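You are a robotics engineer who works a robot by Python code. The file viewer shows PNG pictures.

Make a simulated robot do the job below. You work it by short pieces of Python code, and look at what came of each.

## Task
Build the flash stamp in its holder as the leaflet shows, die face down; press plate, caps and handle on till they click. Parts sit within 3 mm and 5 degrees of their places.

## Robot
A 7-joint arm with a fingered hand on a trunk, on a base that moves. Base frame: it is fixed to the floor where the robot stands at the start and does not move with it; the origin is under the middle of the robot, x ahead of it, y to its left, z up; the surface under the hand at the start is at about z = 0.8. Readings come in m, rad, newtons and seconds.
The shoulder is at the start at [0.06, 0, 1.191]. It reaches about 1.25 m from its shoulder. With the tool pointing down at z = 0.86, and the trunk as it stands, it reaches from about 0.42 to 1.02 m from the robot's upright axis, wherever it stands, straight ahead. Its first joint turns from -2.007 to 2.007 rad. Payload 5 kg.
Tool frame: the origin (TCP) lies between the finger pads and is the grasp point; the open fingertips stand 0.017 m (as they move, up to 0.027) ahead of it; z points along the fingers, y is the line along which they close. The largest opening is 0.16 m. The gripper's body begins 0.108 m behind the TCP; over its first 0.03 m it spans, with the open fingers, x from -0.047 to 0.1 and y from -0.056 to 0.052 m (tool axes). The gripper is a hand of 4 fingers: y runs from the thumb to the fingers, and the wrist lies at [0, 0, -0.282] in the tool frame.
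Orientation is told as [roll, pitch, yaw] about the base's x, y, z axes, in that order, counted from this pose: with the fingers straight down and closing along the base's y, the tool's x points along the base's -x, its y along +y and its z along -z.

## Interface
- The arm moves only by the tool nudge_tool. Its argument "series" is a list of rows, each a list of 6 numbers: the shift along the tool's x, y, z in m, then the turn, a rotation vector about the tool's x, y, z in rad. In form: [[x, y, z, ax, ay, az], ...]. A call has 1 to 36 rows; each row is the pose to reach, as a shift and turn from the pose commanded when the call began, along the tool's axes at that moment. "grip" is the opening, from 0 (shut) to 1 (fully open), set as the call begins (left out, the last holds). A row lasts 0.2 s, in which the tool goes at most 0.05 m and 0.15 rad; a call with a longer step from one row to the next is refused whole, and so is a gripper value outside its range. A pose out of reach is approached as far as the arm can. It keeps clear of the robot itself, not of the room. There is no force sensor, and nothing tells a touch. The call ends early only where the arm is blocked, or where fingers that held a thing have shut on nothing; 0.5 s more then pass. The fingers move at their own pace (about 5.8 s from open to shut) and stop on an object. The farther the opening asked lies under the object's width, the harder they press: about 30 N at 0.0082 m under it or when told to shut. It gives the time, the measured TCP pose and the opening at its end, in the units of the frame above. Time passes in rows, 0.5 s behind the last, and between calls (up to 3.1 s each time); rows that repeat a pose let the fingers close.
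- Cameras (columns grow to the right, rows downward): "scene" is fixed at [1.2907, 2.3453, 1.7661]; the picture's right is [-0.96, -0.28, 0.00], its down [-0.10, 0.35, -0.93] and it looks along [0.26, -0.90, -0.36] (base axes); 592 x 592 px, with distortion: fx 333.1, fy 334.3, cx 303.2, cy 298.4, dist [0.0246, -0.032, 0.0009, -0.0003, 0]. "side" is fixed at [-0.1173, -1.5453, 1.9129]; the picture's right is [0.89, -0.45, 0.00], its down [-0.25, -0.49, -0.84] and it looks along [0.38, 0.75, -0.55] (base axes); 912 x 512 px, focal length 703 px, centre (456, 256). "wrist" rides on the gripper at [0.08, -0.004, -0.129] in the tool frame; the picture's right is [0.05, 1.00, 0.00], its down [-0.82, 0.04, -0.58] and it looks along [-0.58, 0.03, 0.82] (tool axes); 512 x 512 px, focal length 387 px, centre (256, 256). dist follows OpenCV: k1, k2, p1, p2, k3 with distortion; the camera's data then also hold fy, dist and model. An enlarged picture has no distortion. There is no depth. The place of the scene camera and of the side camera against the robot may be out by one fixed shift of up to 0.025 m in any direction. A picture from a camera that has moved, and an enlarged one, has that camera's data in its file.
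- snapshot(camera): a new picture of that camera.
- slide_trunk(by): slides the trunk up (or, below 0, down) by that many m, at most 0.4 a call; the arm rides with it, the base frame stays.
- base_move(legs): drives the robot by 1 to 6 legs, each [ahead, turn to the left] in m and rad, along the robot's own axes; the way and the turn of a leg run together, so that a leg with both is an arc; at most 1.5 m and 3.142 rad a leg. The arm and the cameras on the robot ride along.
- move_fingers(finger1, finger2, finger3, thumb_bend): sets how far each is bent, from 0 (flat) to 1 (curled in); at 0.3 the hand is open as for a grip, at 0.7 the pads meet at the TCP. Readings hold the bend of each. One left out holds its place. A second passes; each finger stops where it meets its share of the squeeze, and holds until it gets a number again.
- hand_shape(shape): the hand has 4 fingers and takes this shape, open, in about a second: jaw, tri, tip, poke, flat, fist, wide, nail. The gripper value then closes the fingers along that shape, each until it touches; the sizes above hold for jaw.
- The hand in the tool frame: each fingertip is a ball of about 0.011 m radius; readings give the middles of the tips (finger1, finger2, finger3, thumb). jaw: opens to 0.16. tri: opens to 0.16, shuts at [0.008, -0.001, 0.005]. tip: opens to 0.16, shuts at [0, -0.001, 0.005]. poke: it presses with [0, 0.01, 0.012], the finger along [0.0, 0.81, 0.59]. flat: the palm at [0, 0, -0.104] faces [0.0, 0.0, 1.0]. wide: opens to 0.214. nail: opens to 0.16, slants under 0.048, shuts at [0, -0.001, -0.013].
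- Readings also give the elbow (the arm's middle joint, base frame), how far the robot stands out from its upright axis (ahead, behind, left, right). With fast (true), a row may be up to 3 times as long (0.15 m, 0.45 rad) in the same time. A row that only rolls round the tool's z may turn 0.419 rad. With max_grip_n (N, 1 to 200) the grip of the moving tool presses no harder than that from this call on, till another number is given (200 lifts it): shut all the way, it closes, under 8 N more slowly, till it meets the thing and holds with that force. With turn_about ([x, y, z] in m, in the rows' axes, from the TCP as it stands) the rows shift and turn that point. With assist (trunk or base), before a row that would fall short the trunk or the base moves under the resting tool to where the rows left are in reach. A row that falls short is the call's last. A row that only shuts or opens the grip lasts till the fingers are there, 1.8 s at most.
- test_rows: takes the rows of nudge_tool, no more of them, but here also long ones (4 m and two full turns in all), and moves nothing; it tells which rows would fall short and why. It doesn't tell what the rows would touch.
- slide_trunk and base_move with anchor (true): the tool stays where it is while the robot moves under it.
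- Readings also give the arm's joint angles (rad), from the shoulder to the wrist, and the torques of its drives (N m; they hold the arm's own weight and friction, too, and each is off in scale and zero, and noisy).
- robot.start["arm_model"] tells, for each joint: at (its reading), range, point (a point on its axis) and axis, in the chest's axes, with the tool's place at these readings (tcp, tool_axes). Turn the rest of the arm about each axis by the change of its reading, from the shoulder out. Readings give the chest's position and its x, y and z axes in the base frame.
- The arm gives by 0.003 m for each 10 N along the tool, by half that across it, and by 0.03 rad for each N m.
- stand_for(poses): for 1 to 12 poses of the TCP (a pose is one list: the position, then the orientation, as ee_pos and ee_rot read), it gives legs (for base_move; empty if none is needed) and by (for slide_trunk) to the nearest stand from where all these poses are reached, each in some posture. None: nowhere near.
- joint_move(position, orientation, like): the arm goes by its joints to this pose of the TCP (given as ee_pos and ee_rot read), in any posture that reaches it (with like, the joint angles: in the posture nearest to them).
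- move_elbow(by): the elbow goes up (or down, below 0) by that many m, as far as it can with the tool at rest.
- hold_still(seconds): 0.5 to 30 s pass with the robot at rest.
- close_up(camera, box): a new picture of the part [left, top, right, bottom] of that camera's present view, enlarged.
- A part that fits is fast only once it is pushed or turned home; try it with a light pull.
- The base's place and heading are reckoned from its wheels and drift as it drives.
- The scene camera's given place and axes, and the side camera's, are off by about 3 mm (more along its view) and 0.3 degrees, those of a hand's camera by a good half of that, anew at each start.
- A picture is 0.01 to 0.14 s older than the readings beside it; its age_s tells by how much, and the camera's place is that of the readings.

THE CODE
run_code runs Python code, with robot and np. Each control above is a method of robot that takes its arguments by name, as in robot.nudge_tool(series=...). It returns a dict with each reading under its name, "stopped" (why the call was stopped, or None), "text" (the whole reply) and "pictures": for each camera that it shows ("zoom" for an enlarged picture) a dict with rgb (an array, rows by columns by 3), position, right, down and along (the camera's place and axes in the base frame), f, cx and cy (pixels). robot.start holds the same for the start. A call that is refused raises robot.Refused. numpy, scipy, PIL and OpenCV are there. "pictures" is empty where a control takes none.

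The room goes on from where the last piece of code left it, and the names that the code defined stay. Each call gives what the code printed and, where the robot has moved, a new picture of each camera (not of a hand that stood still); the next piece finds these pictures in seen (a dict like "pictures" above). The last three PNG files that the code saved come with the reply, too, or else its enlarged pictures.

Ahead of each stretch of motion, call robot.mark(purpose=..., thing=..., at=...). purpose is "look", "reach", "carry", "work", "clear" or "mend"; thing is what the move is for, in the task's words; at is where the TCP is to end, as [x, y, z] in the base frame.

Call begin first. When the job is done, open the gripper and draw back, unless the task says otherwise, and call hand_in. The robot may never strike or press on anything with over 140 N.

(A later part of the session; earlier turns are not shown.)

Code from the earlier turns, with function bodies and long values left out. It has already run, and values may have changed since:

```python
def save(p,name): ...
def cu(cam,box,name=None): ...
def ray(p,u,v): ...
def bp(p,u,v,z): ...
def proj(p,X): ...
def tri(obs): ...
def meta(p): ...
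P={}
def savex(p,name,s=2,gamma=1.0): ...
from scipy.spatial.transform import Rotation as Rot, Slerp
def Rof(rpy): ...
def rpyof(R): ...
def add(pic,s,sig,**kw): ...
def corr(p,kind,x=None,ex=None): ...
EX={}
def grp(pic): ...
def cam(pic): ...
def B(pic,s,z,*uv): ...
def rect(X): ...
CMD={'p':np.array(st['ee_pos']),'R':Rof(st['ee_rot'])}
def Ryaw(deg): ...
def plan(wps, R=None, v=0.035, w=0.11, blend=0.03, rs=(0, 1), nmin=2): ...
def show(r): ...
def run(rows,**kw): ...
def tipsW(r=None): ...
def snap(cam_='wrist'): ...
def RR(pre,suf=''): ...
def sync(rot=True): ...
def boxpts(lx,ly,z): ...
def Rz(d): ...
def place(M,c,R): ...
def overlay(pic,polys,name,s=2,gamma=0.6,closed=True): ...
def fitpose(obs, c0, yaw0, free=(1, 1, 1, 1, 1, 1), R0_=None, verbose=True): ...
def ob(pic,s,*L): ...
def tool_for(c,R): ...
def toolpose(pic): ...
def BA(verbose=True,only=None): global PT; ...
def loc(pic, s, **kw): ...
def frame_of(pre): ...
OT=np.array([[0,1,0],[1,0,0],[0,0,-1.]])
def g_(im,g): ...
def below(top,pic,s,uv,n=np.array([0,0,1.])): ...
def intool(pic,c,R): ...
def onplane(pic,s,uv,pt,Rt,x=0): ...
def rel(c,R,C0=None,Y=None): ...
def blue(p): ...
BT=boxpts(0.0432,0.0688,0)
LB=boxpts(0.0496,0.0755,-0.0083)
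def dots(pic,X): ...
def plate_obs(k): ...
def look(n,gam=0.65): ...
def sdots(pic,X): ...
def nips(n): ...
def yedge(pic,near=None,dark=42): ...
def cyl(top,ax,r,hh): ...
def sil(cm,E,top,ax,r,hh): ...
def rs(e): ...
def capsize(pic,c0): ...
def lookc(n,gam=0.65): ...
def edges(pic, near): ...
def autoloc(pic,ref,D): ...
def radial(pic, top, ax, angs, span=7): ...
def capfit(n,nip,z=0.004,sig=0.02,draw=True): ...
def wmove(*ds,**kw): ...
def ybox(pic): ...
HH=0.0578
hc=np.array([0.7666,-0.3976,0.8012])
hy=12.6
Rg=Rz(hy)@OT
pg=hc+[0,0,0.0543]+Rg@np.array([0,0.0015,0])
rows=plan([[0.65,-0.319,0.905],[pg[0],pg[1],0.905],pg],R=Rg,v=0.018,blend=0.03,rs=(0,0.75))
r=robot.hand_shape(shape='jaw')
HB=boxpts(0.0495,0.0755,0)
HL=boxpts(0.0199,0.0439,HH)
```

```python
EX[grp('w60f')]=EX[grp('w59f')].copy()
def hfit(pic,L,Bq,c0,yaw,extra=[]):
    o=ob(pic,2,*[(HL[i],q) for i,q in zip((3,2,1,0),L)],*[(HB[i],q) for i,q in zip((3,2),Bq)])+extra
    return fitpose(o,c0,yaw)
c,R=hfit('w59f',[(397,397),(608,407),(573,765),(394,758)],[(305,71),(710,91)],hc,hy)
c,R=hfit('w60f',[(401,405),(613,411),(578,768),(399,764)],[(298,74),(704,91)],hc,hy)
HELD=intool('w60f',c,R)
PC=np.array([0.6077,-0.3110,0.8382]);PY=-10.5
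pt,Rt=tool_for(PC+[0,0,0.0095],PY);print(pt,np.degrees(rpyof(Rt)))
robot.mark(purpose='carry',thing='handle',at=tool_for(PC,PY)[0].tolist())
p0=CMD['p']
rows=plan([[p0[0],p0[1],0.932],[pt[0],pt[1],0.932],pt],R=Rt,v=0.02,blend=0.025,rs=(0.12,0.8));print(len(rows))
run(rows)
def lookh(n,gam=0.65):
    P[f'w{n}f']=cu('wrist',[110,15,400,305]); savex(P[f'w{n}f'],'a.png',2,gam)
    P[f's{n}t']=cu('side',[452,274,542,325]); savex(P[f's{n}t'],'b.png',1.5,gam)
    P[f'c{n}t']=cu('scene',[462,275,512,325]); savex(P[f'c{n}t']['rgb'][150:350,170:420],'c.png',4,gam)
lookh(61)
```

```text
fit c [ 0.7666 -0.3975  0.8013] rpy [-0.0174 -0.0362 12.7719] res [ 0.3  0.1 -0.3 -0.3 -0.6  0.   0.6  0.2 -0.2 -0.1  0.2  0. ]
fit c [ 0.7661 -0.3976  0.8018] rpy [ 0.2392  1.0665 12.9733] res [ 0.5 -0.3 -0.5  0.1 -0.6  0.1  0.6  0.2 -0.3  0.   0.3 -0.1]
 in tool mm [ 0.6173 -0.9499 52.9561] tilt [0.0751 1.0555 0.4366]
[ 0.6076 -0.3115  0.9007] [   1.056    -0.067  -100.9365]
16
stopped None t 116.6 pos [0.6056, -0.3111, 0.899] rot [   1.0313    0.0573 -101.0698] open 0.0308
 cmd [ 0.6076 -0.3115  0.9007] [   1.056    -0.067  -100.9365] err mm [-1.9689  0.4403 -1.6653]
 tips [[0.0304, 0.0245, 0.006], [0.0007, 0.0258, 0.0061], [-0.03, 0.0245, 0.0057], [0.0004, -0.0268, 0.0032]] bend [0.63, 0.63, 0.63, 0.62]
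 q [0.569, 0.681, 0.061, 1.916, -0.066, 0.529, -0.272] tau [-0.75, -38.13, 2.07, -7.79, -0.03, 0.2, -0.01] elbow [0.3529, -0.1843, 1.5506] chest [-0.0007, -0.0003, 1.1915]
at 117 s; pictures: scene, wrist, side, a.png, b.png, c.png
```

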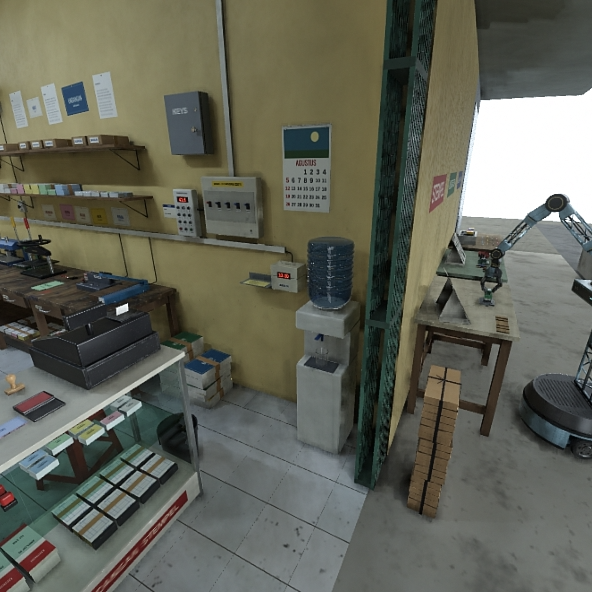

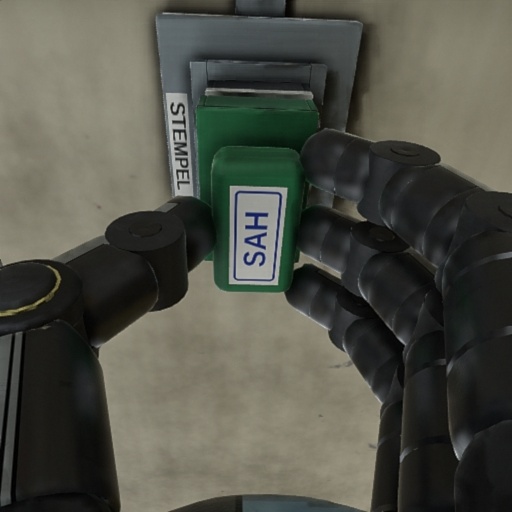

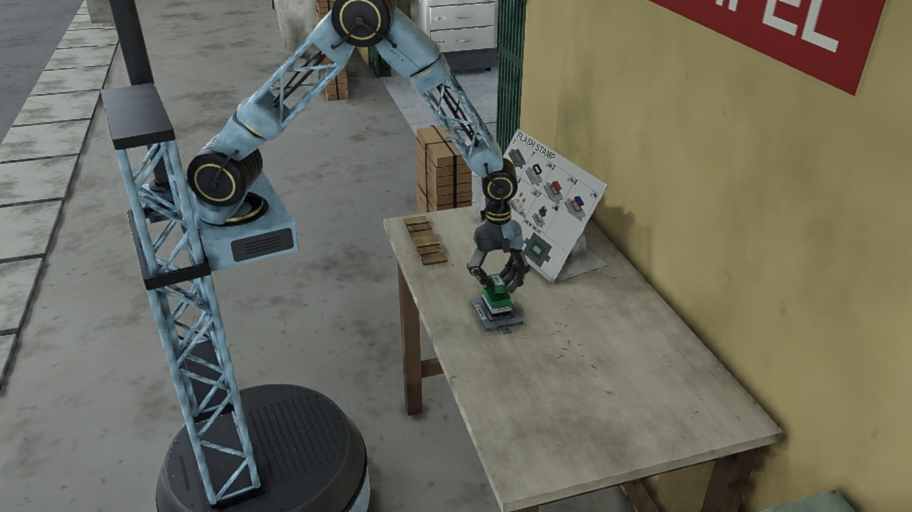

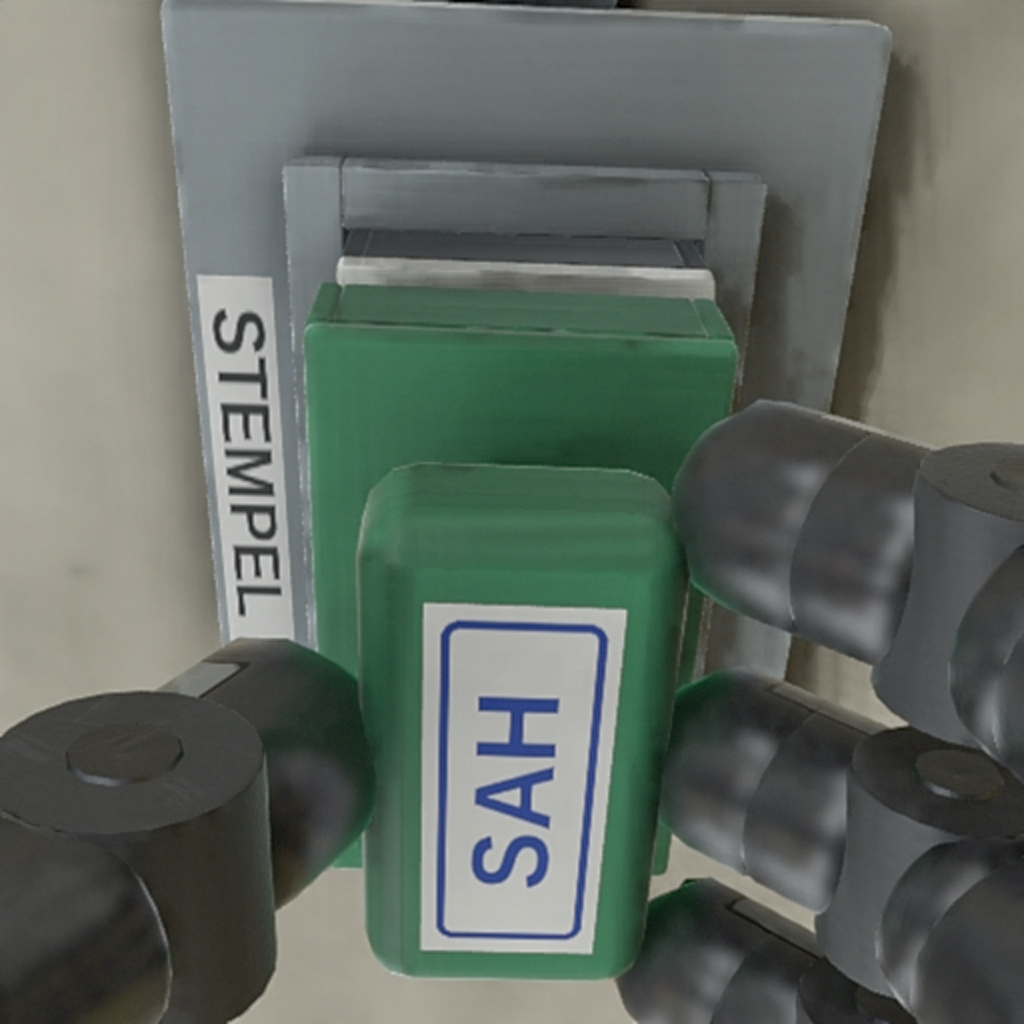

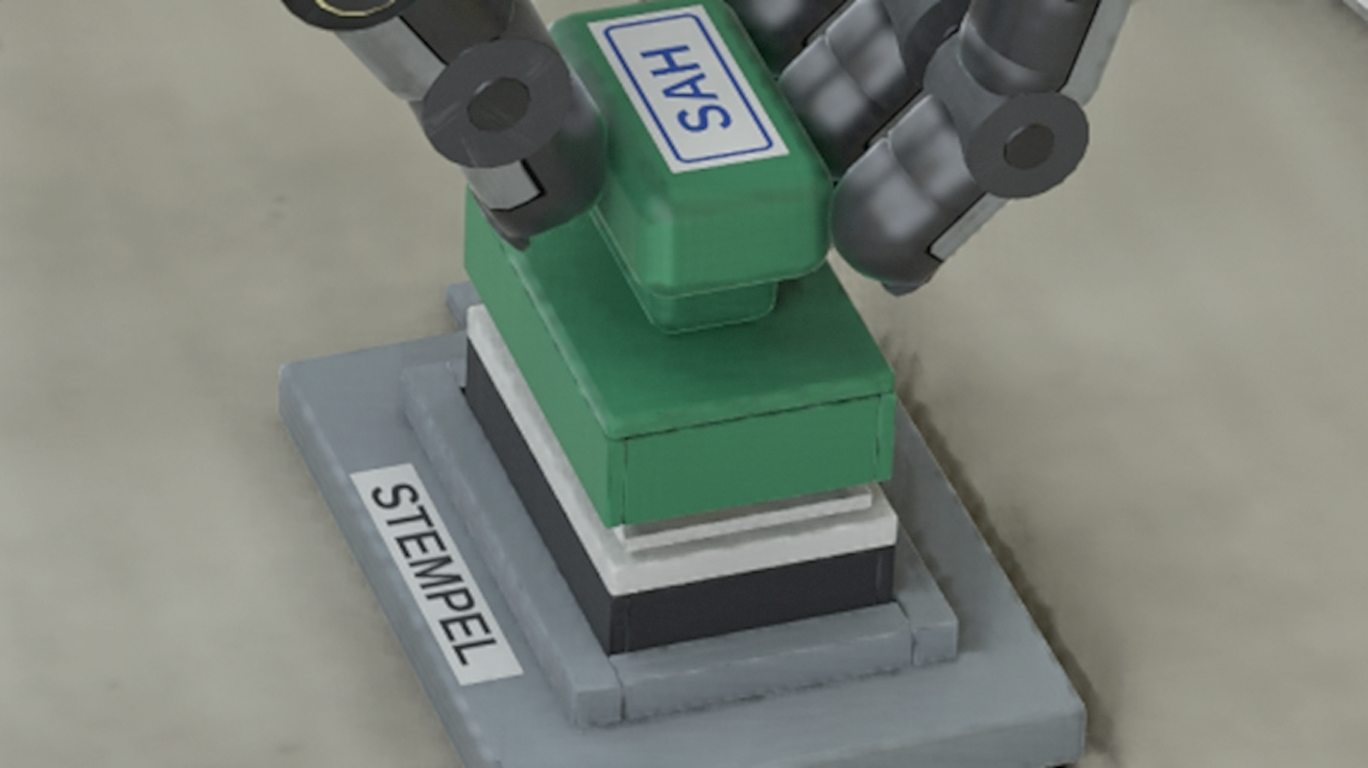

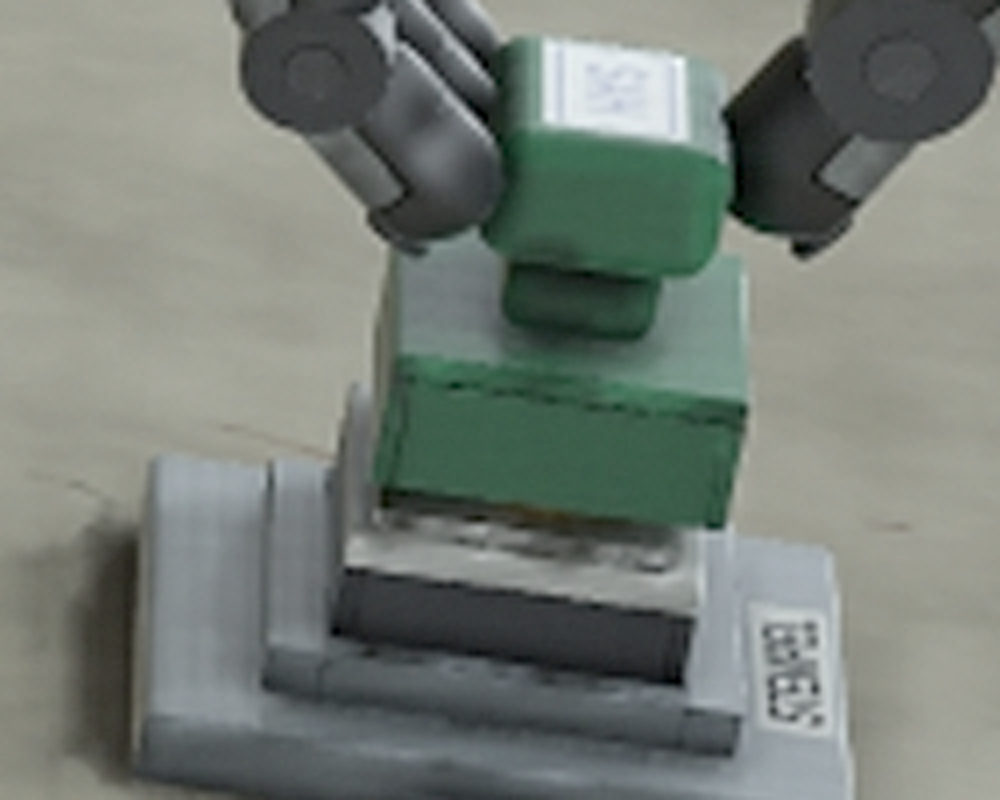

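```python
REF61=dict(st3=(197,275),st4=(272,278),po_nr=(283,167),po_fr=(767,184),p_nr=(344,228),p_fr=(704,241))
loc('w61f',2,**REF61)
ex=ob('s61t',1.5,(HL[3],(587,24)),(HL[2],(702,4)),(HL[1],(790,153)),(HL[0],(673,174)),(HB[0],(608,528)),(HB[1],(891,478)),(HB[3],(464,265)))
c,R=hfit('w61f',[(423,603),(627,609),(593,954),(420,950)],[(322,282),(714,299)],PC+[0,0,0.008],PY,ex)
rel(c,R,PC,PY);HELD=intool('w61f',c,R)
# plate
o=ob('w61f',2,(LB[3],(340,256)),(LB[2],(711,270)))+ob('s61t',1.5,(LB[0],(613,596)),(LB[1],(896,545)),(LB[3],(467,332)))
cp,Rp=fitpose(o,[0.6077,-0.3110,0.8414],PY,free=(1,1,1,0,0,1));rel(cp-[0,0,0.0032],Rp,PC,PY)
cp,Rp=fitpose(o,[0.6077,-0.3110,0.8414],PY,free=(1,1,0,0,0,1));rel(cp-[0,0,0.0032],Rp,PC,PY)
L=[place(HB,c,R),place(BT,PC+[0,0,0.0032],PY),place(LB,PC+[0,0,0.0032],PY)]
overlay('w61f',L,'a.png',3);overlay('s61t',L,'b.png',2)
```

```text
w61f ex [-0.0005  0.0005  0.      0.0004  0.0006  0.0003] res [-0.1  0.2 -0.2  0.1  0.4 -0.4 -0.1 -0.3 -0.2  0.4 -0.   0. ]
 tool [ 0.6059 -0.3114  0.9001] [   1.0766   -0.074  -101.1063]
fit c [ 0.6061 -0.3109  0.847 ] rpy [  0.2337   0.0766 -10.5923] res [ 1.1  0.6  0.3  0.6  0.5 -0.3  1.9 -0.   0.4  0.7  1.  -0.  -0.8  0.1
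 -1.8  0.7 -1.3  0.4 -0.3 -0.3 -0.9  0.2 -0.2 -0.7 -0.6  0.3]
  rel mm [-1.5914 -0.1556  8.789 ] deg [ 0.2337  0.0766 -0.0923]
 in tool mm [ 0.6457 -0.8563 53.1396] tilt [0.3174 1.1525 0.5142]
fit c [ 0.6075 -0.3109  0.8408] rpy [  0.       0.     -10.3277] res [ 1.   0.3 -0.4 -0.1 -0.4 -0.1 -0.5 -1.2  0.3  1.2]
  rel mm [-0.2418  0.0415 -0.6406] deg [0.     0.     0.1723]
fit c [ 0.6073 -0.3111  0.8414] rpy [  0.       0.     -10.3494] res [ 0.4  1.6 -0.5  1.3 -0.5 -1.5 -0.6 -2.7  0.2 -0.3]
  rel mm [-0.3512 -0.1657  0.    ] deg [0.     0.     0.1506]
at 117 s; pictures: a.png, b.png
```

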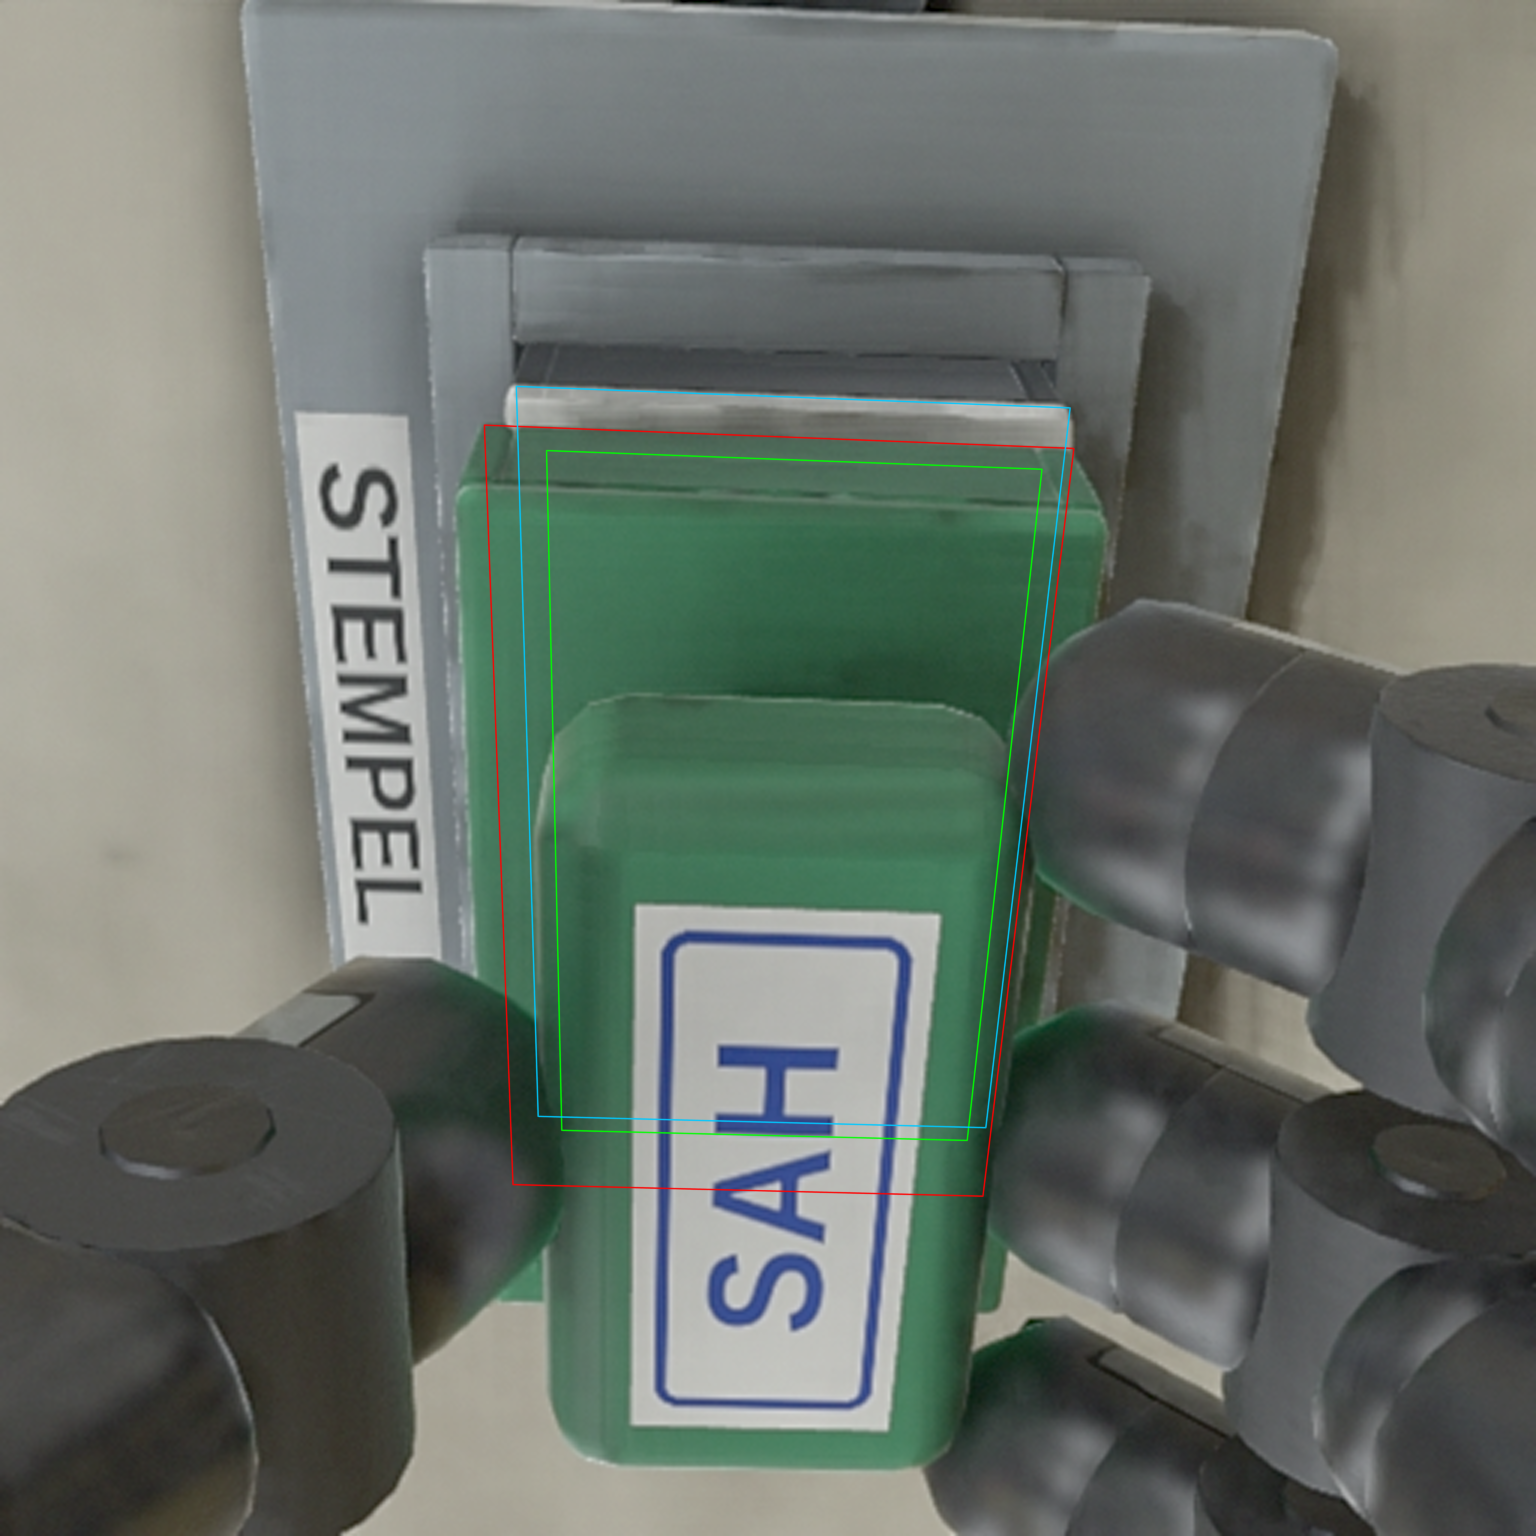

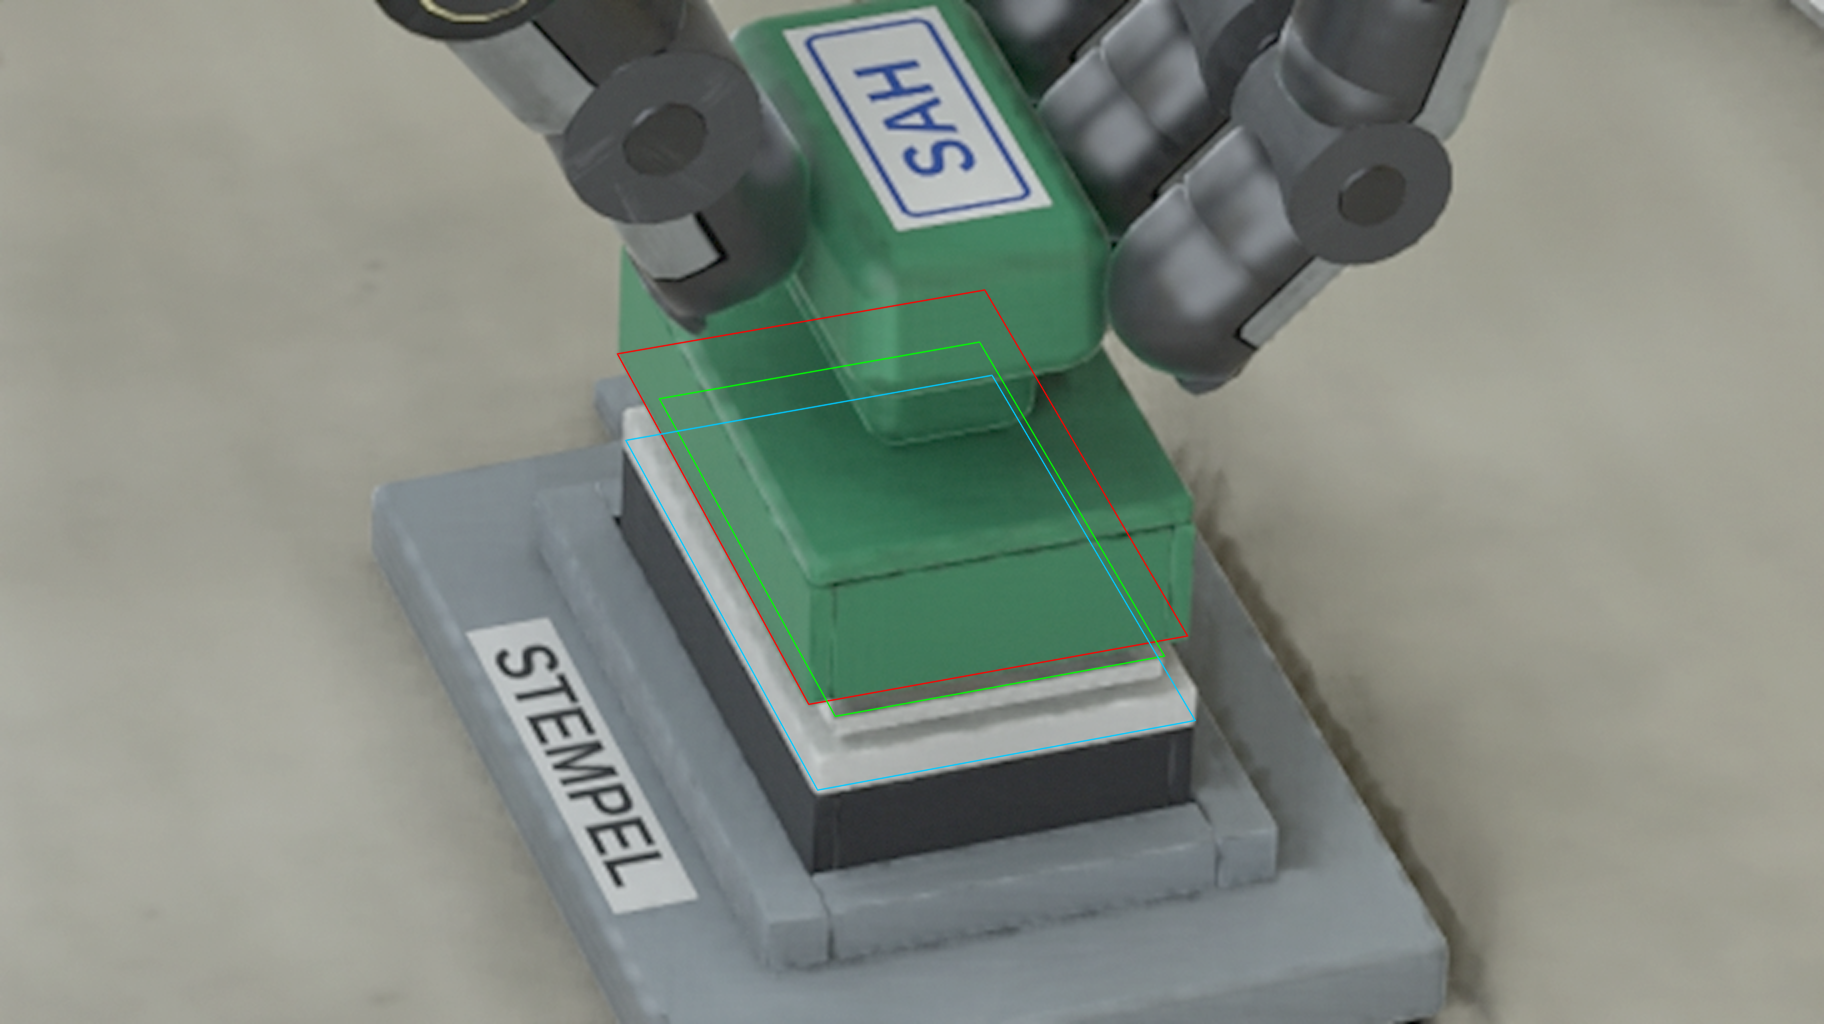

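```python
PC=np.array([0.6074,-0.3110,0.8382]);PY=-10.35
def hstep(dp,drot,fr,**kw):
    # move the held handle by dp (plate axes) and drot (deg, plate axes) about its base
    Rp=Rz(PY);rows=[]
    for fl,fz in fr:
        dR=Rot.from_rotvec(Rp@np.radians(drot)*fl).as_matrix();a=CMD['R']@HELD[0]
        w=Rp@(np.array(dp)*[fl,fl,fz])+a-dR@a
        rows.append(np.r_[CMD['R'].T@w,Rot.from_matrix(CMD['R'].T@dR@CMD['R']).as_rotvec()])
    return run(rows,**kw)
hstep([0.0011,0.0001,-0.0043],[-0.15,0,0.2],[(0.8,0.45),(1,1)])
lookh(62)
def hmeas(n,keys=None):
    pt,Rt=autoloc(f'w{n}f','w61f',{k:REF61[k] for k in (keys or REF61)})
    c,R=pt+Rt@HELD[0],Rt@HELD[1];rel(c,R,PC,PY)
    L=[place(HB,c,R),place(BT,PC+[0,0,0.0032],PY),place(LB,PC+[0,0,0.0032],PY),place(HL,c,R)]
    overlay(f's{n}t',L,'b.png',2);return c,R
c,R=hmeas(62)
```

```text
stopped None t 117.4 pos [0.6095, -0.312, 0.8947] rot [   1.1459    0.0573 -101.0125] open 0.0308
 cmd [ 0.6087 -0.3115  0.8964] [   1.0573   -0.217  -100.7365] err mm [ 0.8044 -0.4966 -1.6666]
 tips [[0.0304, 0.0245, 0.006], [0.0007, 0.0258, 0.0061], [-0.03, 0.0245, 0.0057], [0.0004, -0.0268, 0.0032]] bend [0.63, 0.63, 0.63, 0.62]
 q [0.567, 0.689, 0.061, 1.909, -0.066, 0.527, -0.271] tau [-0.46, -38.98, 2.59, -8.59, 0.07, 0.24, -0.03] elbow [0.3544, -0.1838, 1.5489] chest [-0.0005, -0.0004, 1.1915]
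w62f ex [-0.0005 -0.      0.0001 -0.0002  0.0004  0.0001] res [ 0.3  0.3  0.2  0.3  0.2  0.  -0.1  0.2 -0.9 -0.7  0.2 -0.1]
 tool [ 0.6082 -0.3118  0.8959] [   1.0244   -0.0567 -101.0438]
  rel mm [ 1.0721 -0.0586  4.6   ] deg [ 0.2516  0.1286 -0.1798]
at 117 s; pictures: scene, wrist, side, a.png, c.png, b.png
```

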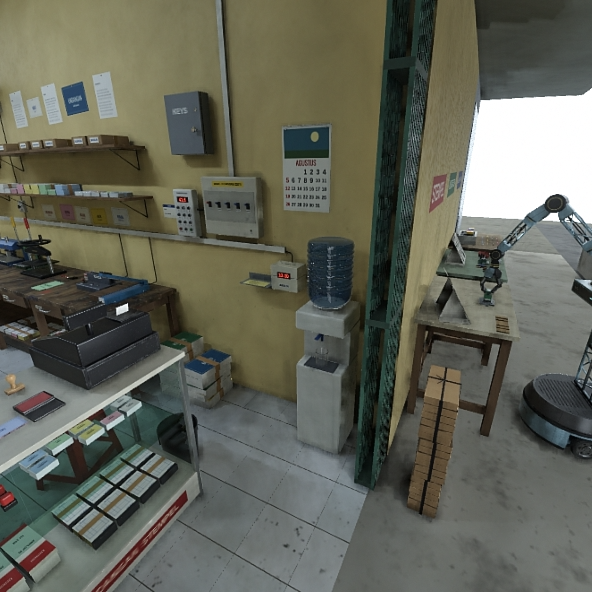

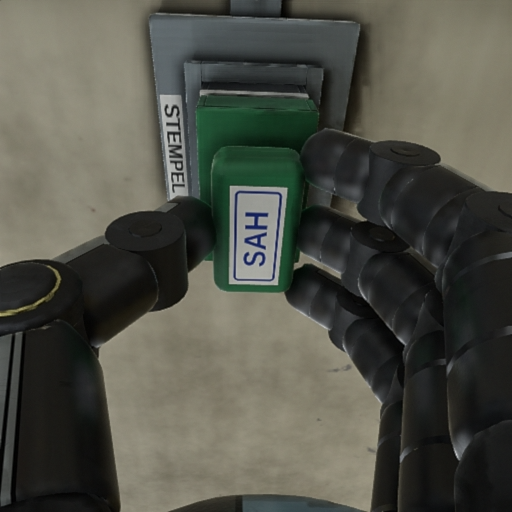

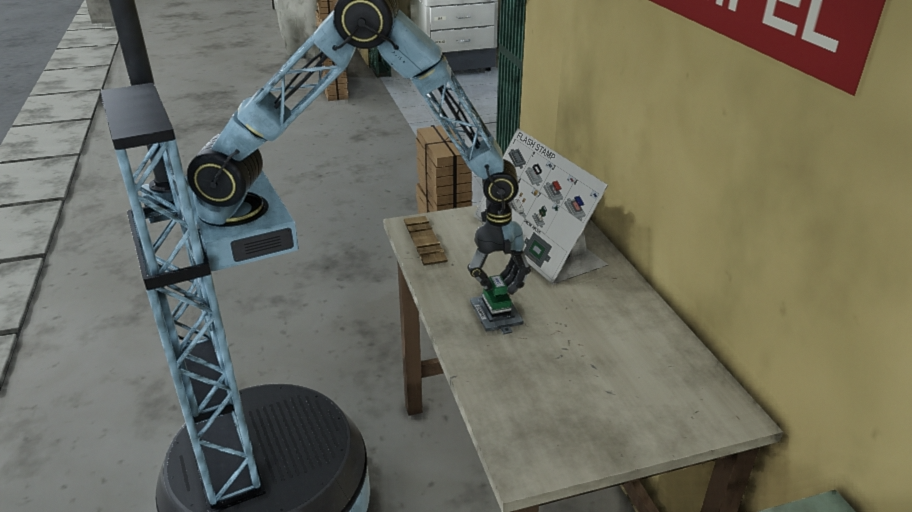

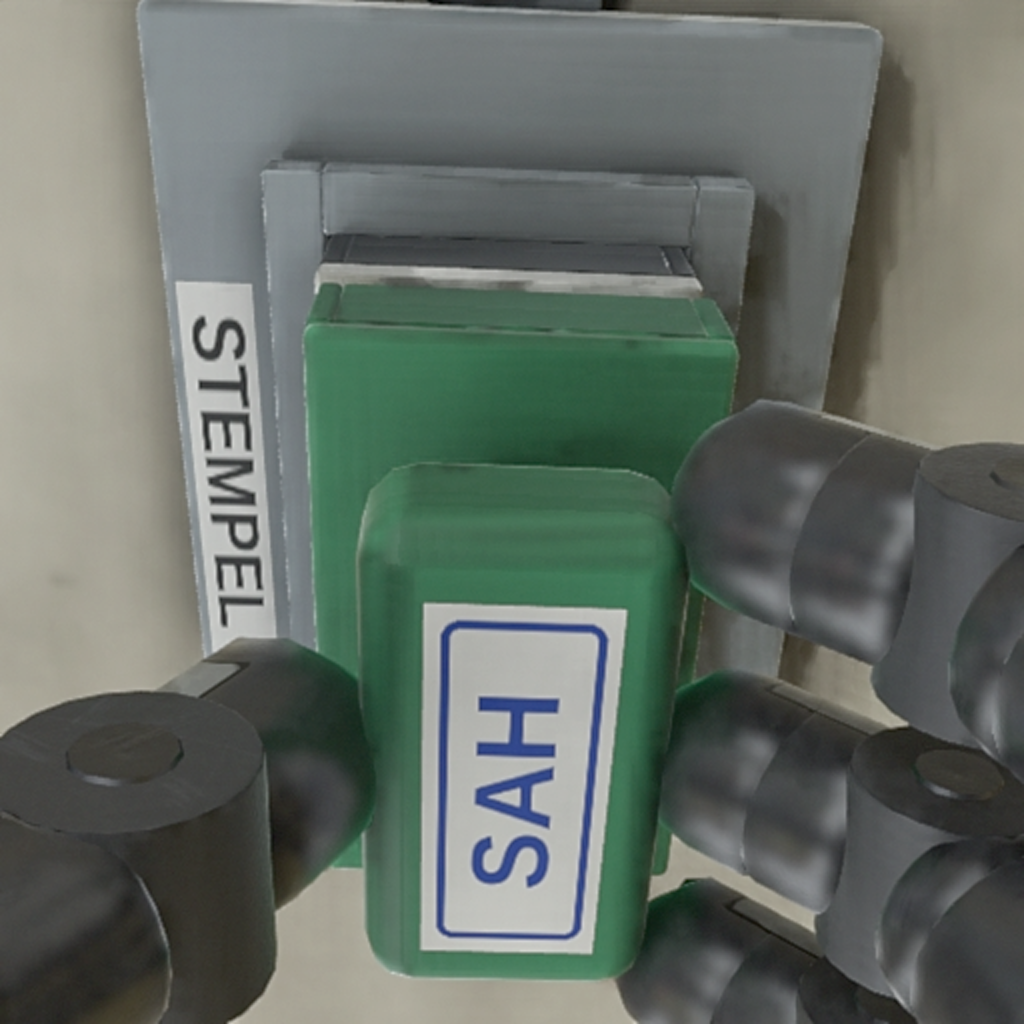

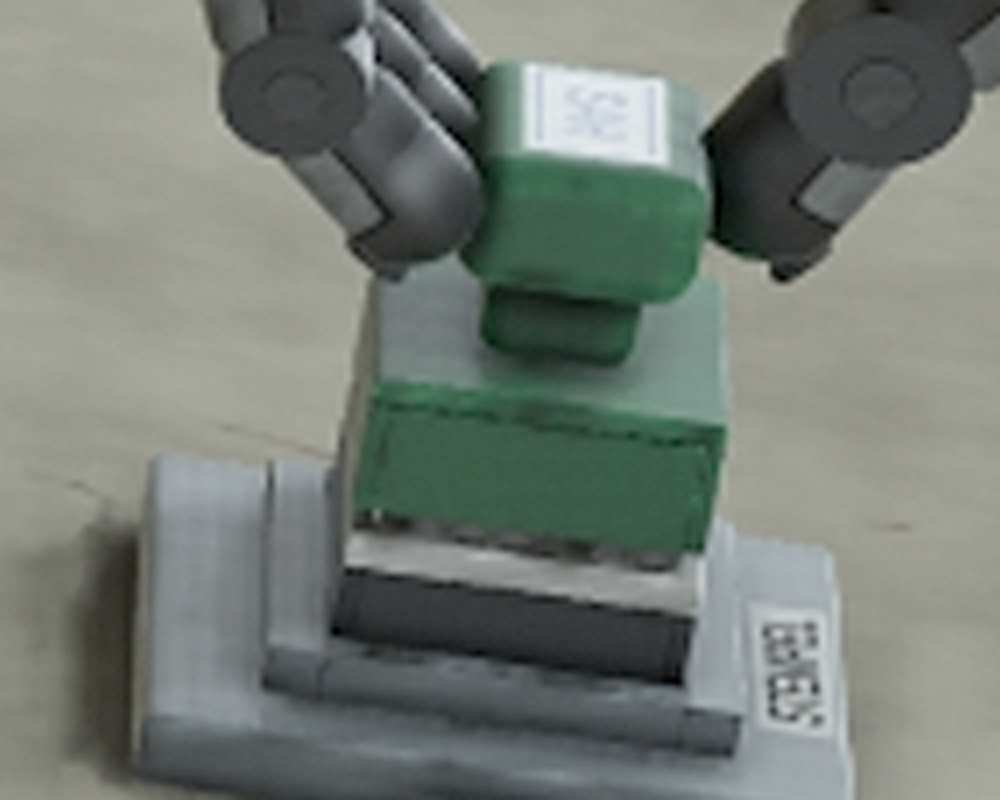

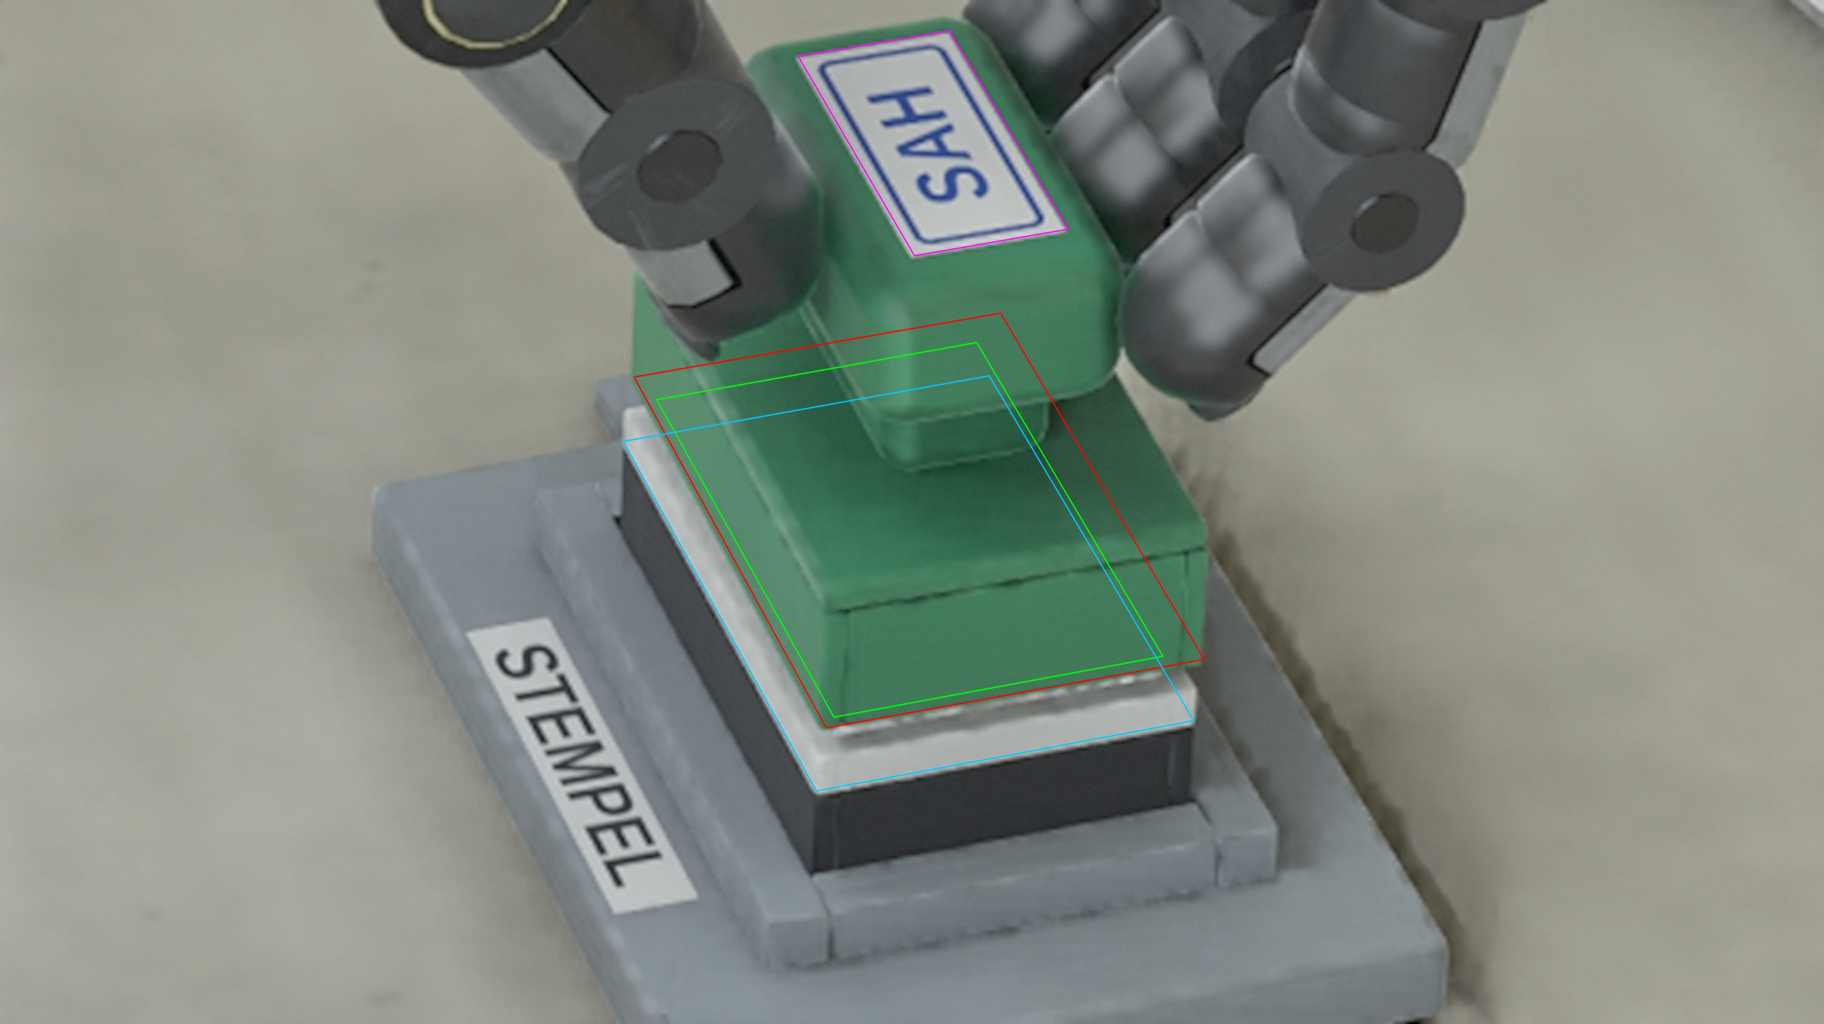

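```python
hstep([-0.0007,0.0,-0.005],[0,0,0.05],[(1,0.15),(1,0.45),(1,0.75),(1,1)])
lookh(63);c,R=hmeas(63)
```

```text
stopped None t 118.6 pos [0.6089, -0.3124, 0.8926] rot [   1.1459    0.0573 -101.0125] open 0.0311
 cmd [ 0.608  -0.3114  0.8914] [   1.0573   -0.217  -100.6865] err mm [ 0.8926 -1.0222  1.2334]
 tips [[0.0304, 0.0245, 0.006], [0.0007, 0.0258, 0.0061], [-0.03, 0.0245, 0.0057], [0.0004, -0.0268, 0.0032]] bend [0.63, 0.63, 0.63, 0.62]
 q [0.567, 0.696, 0.059, 1.909, -0.066, 0.522, -0.271] tau [-0.95, -36.96, 1.83, -7.38, -0.05, -0.24, 0.09] elbow [0.3605, -0.1899, 1.551] chest [-0.0008, -0.0002, 1.1915]
w63f ex [ 0.0003  0.0004  0.0004 -0.0001 -0.0002 -0.0002] res [ 0.5  0.6 -0.4  0.7  0.6 -0.8 -2.  -0.1 -1.2 -1.1  2.7  0.8]
 tool [ 0.6087 -0.3114  0.894 ] [   0.9393    0.0613 -100.9991]
  rel mm [1.3582 0.528  2.687 ] deg [ 0.3703  0.2127 -0.1347]
at 119 s; pictures: scene, wrist, side, a.png, c.png, b.png
```

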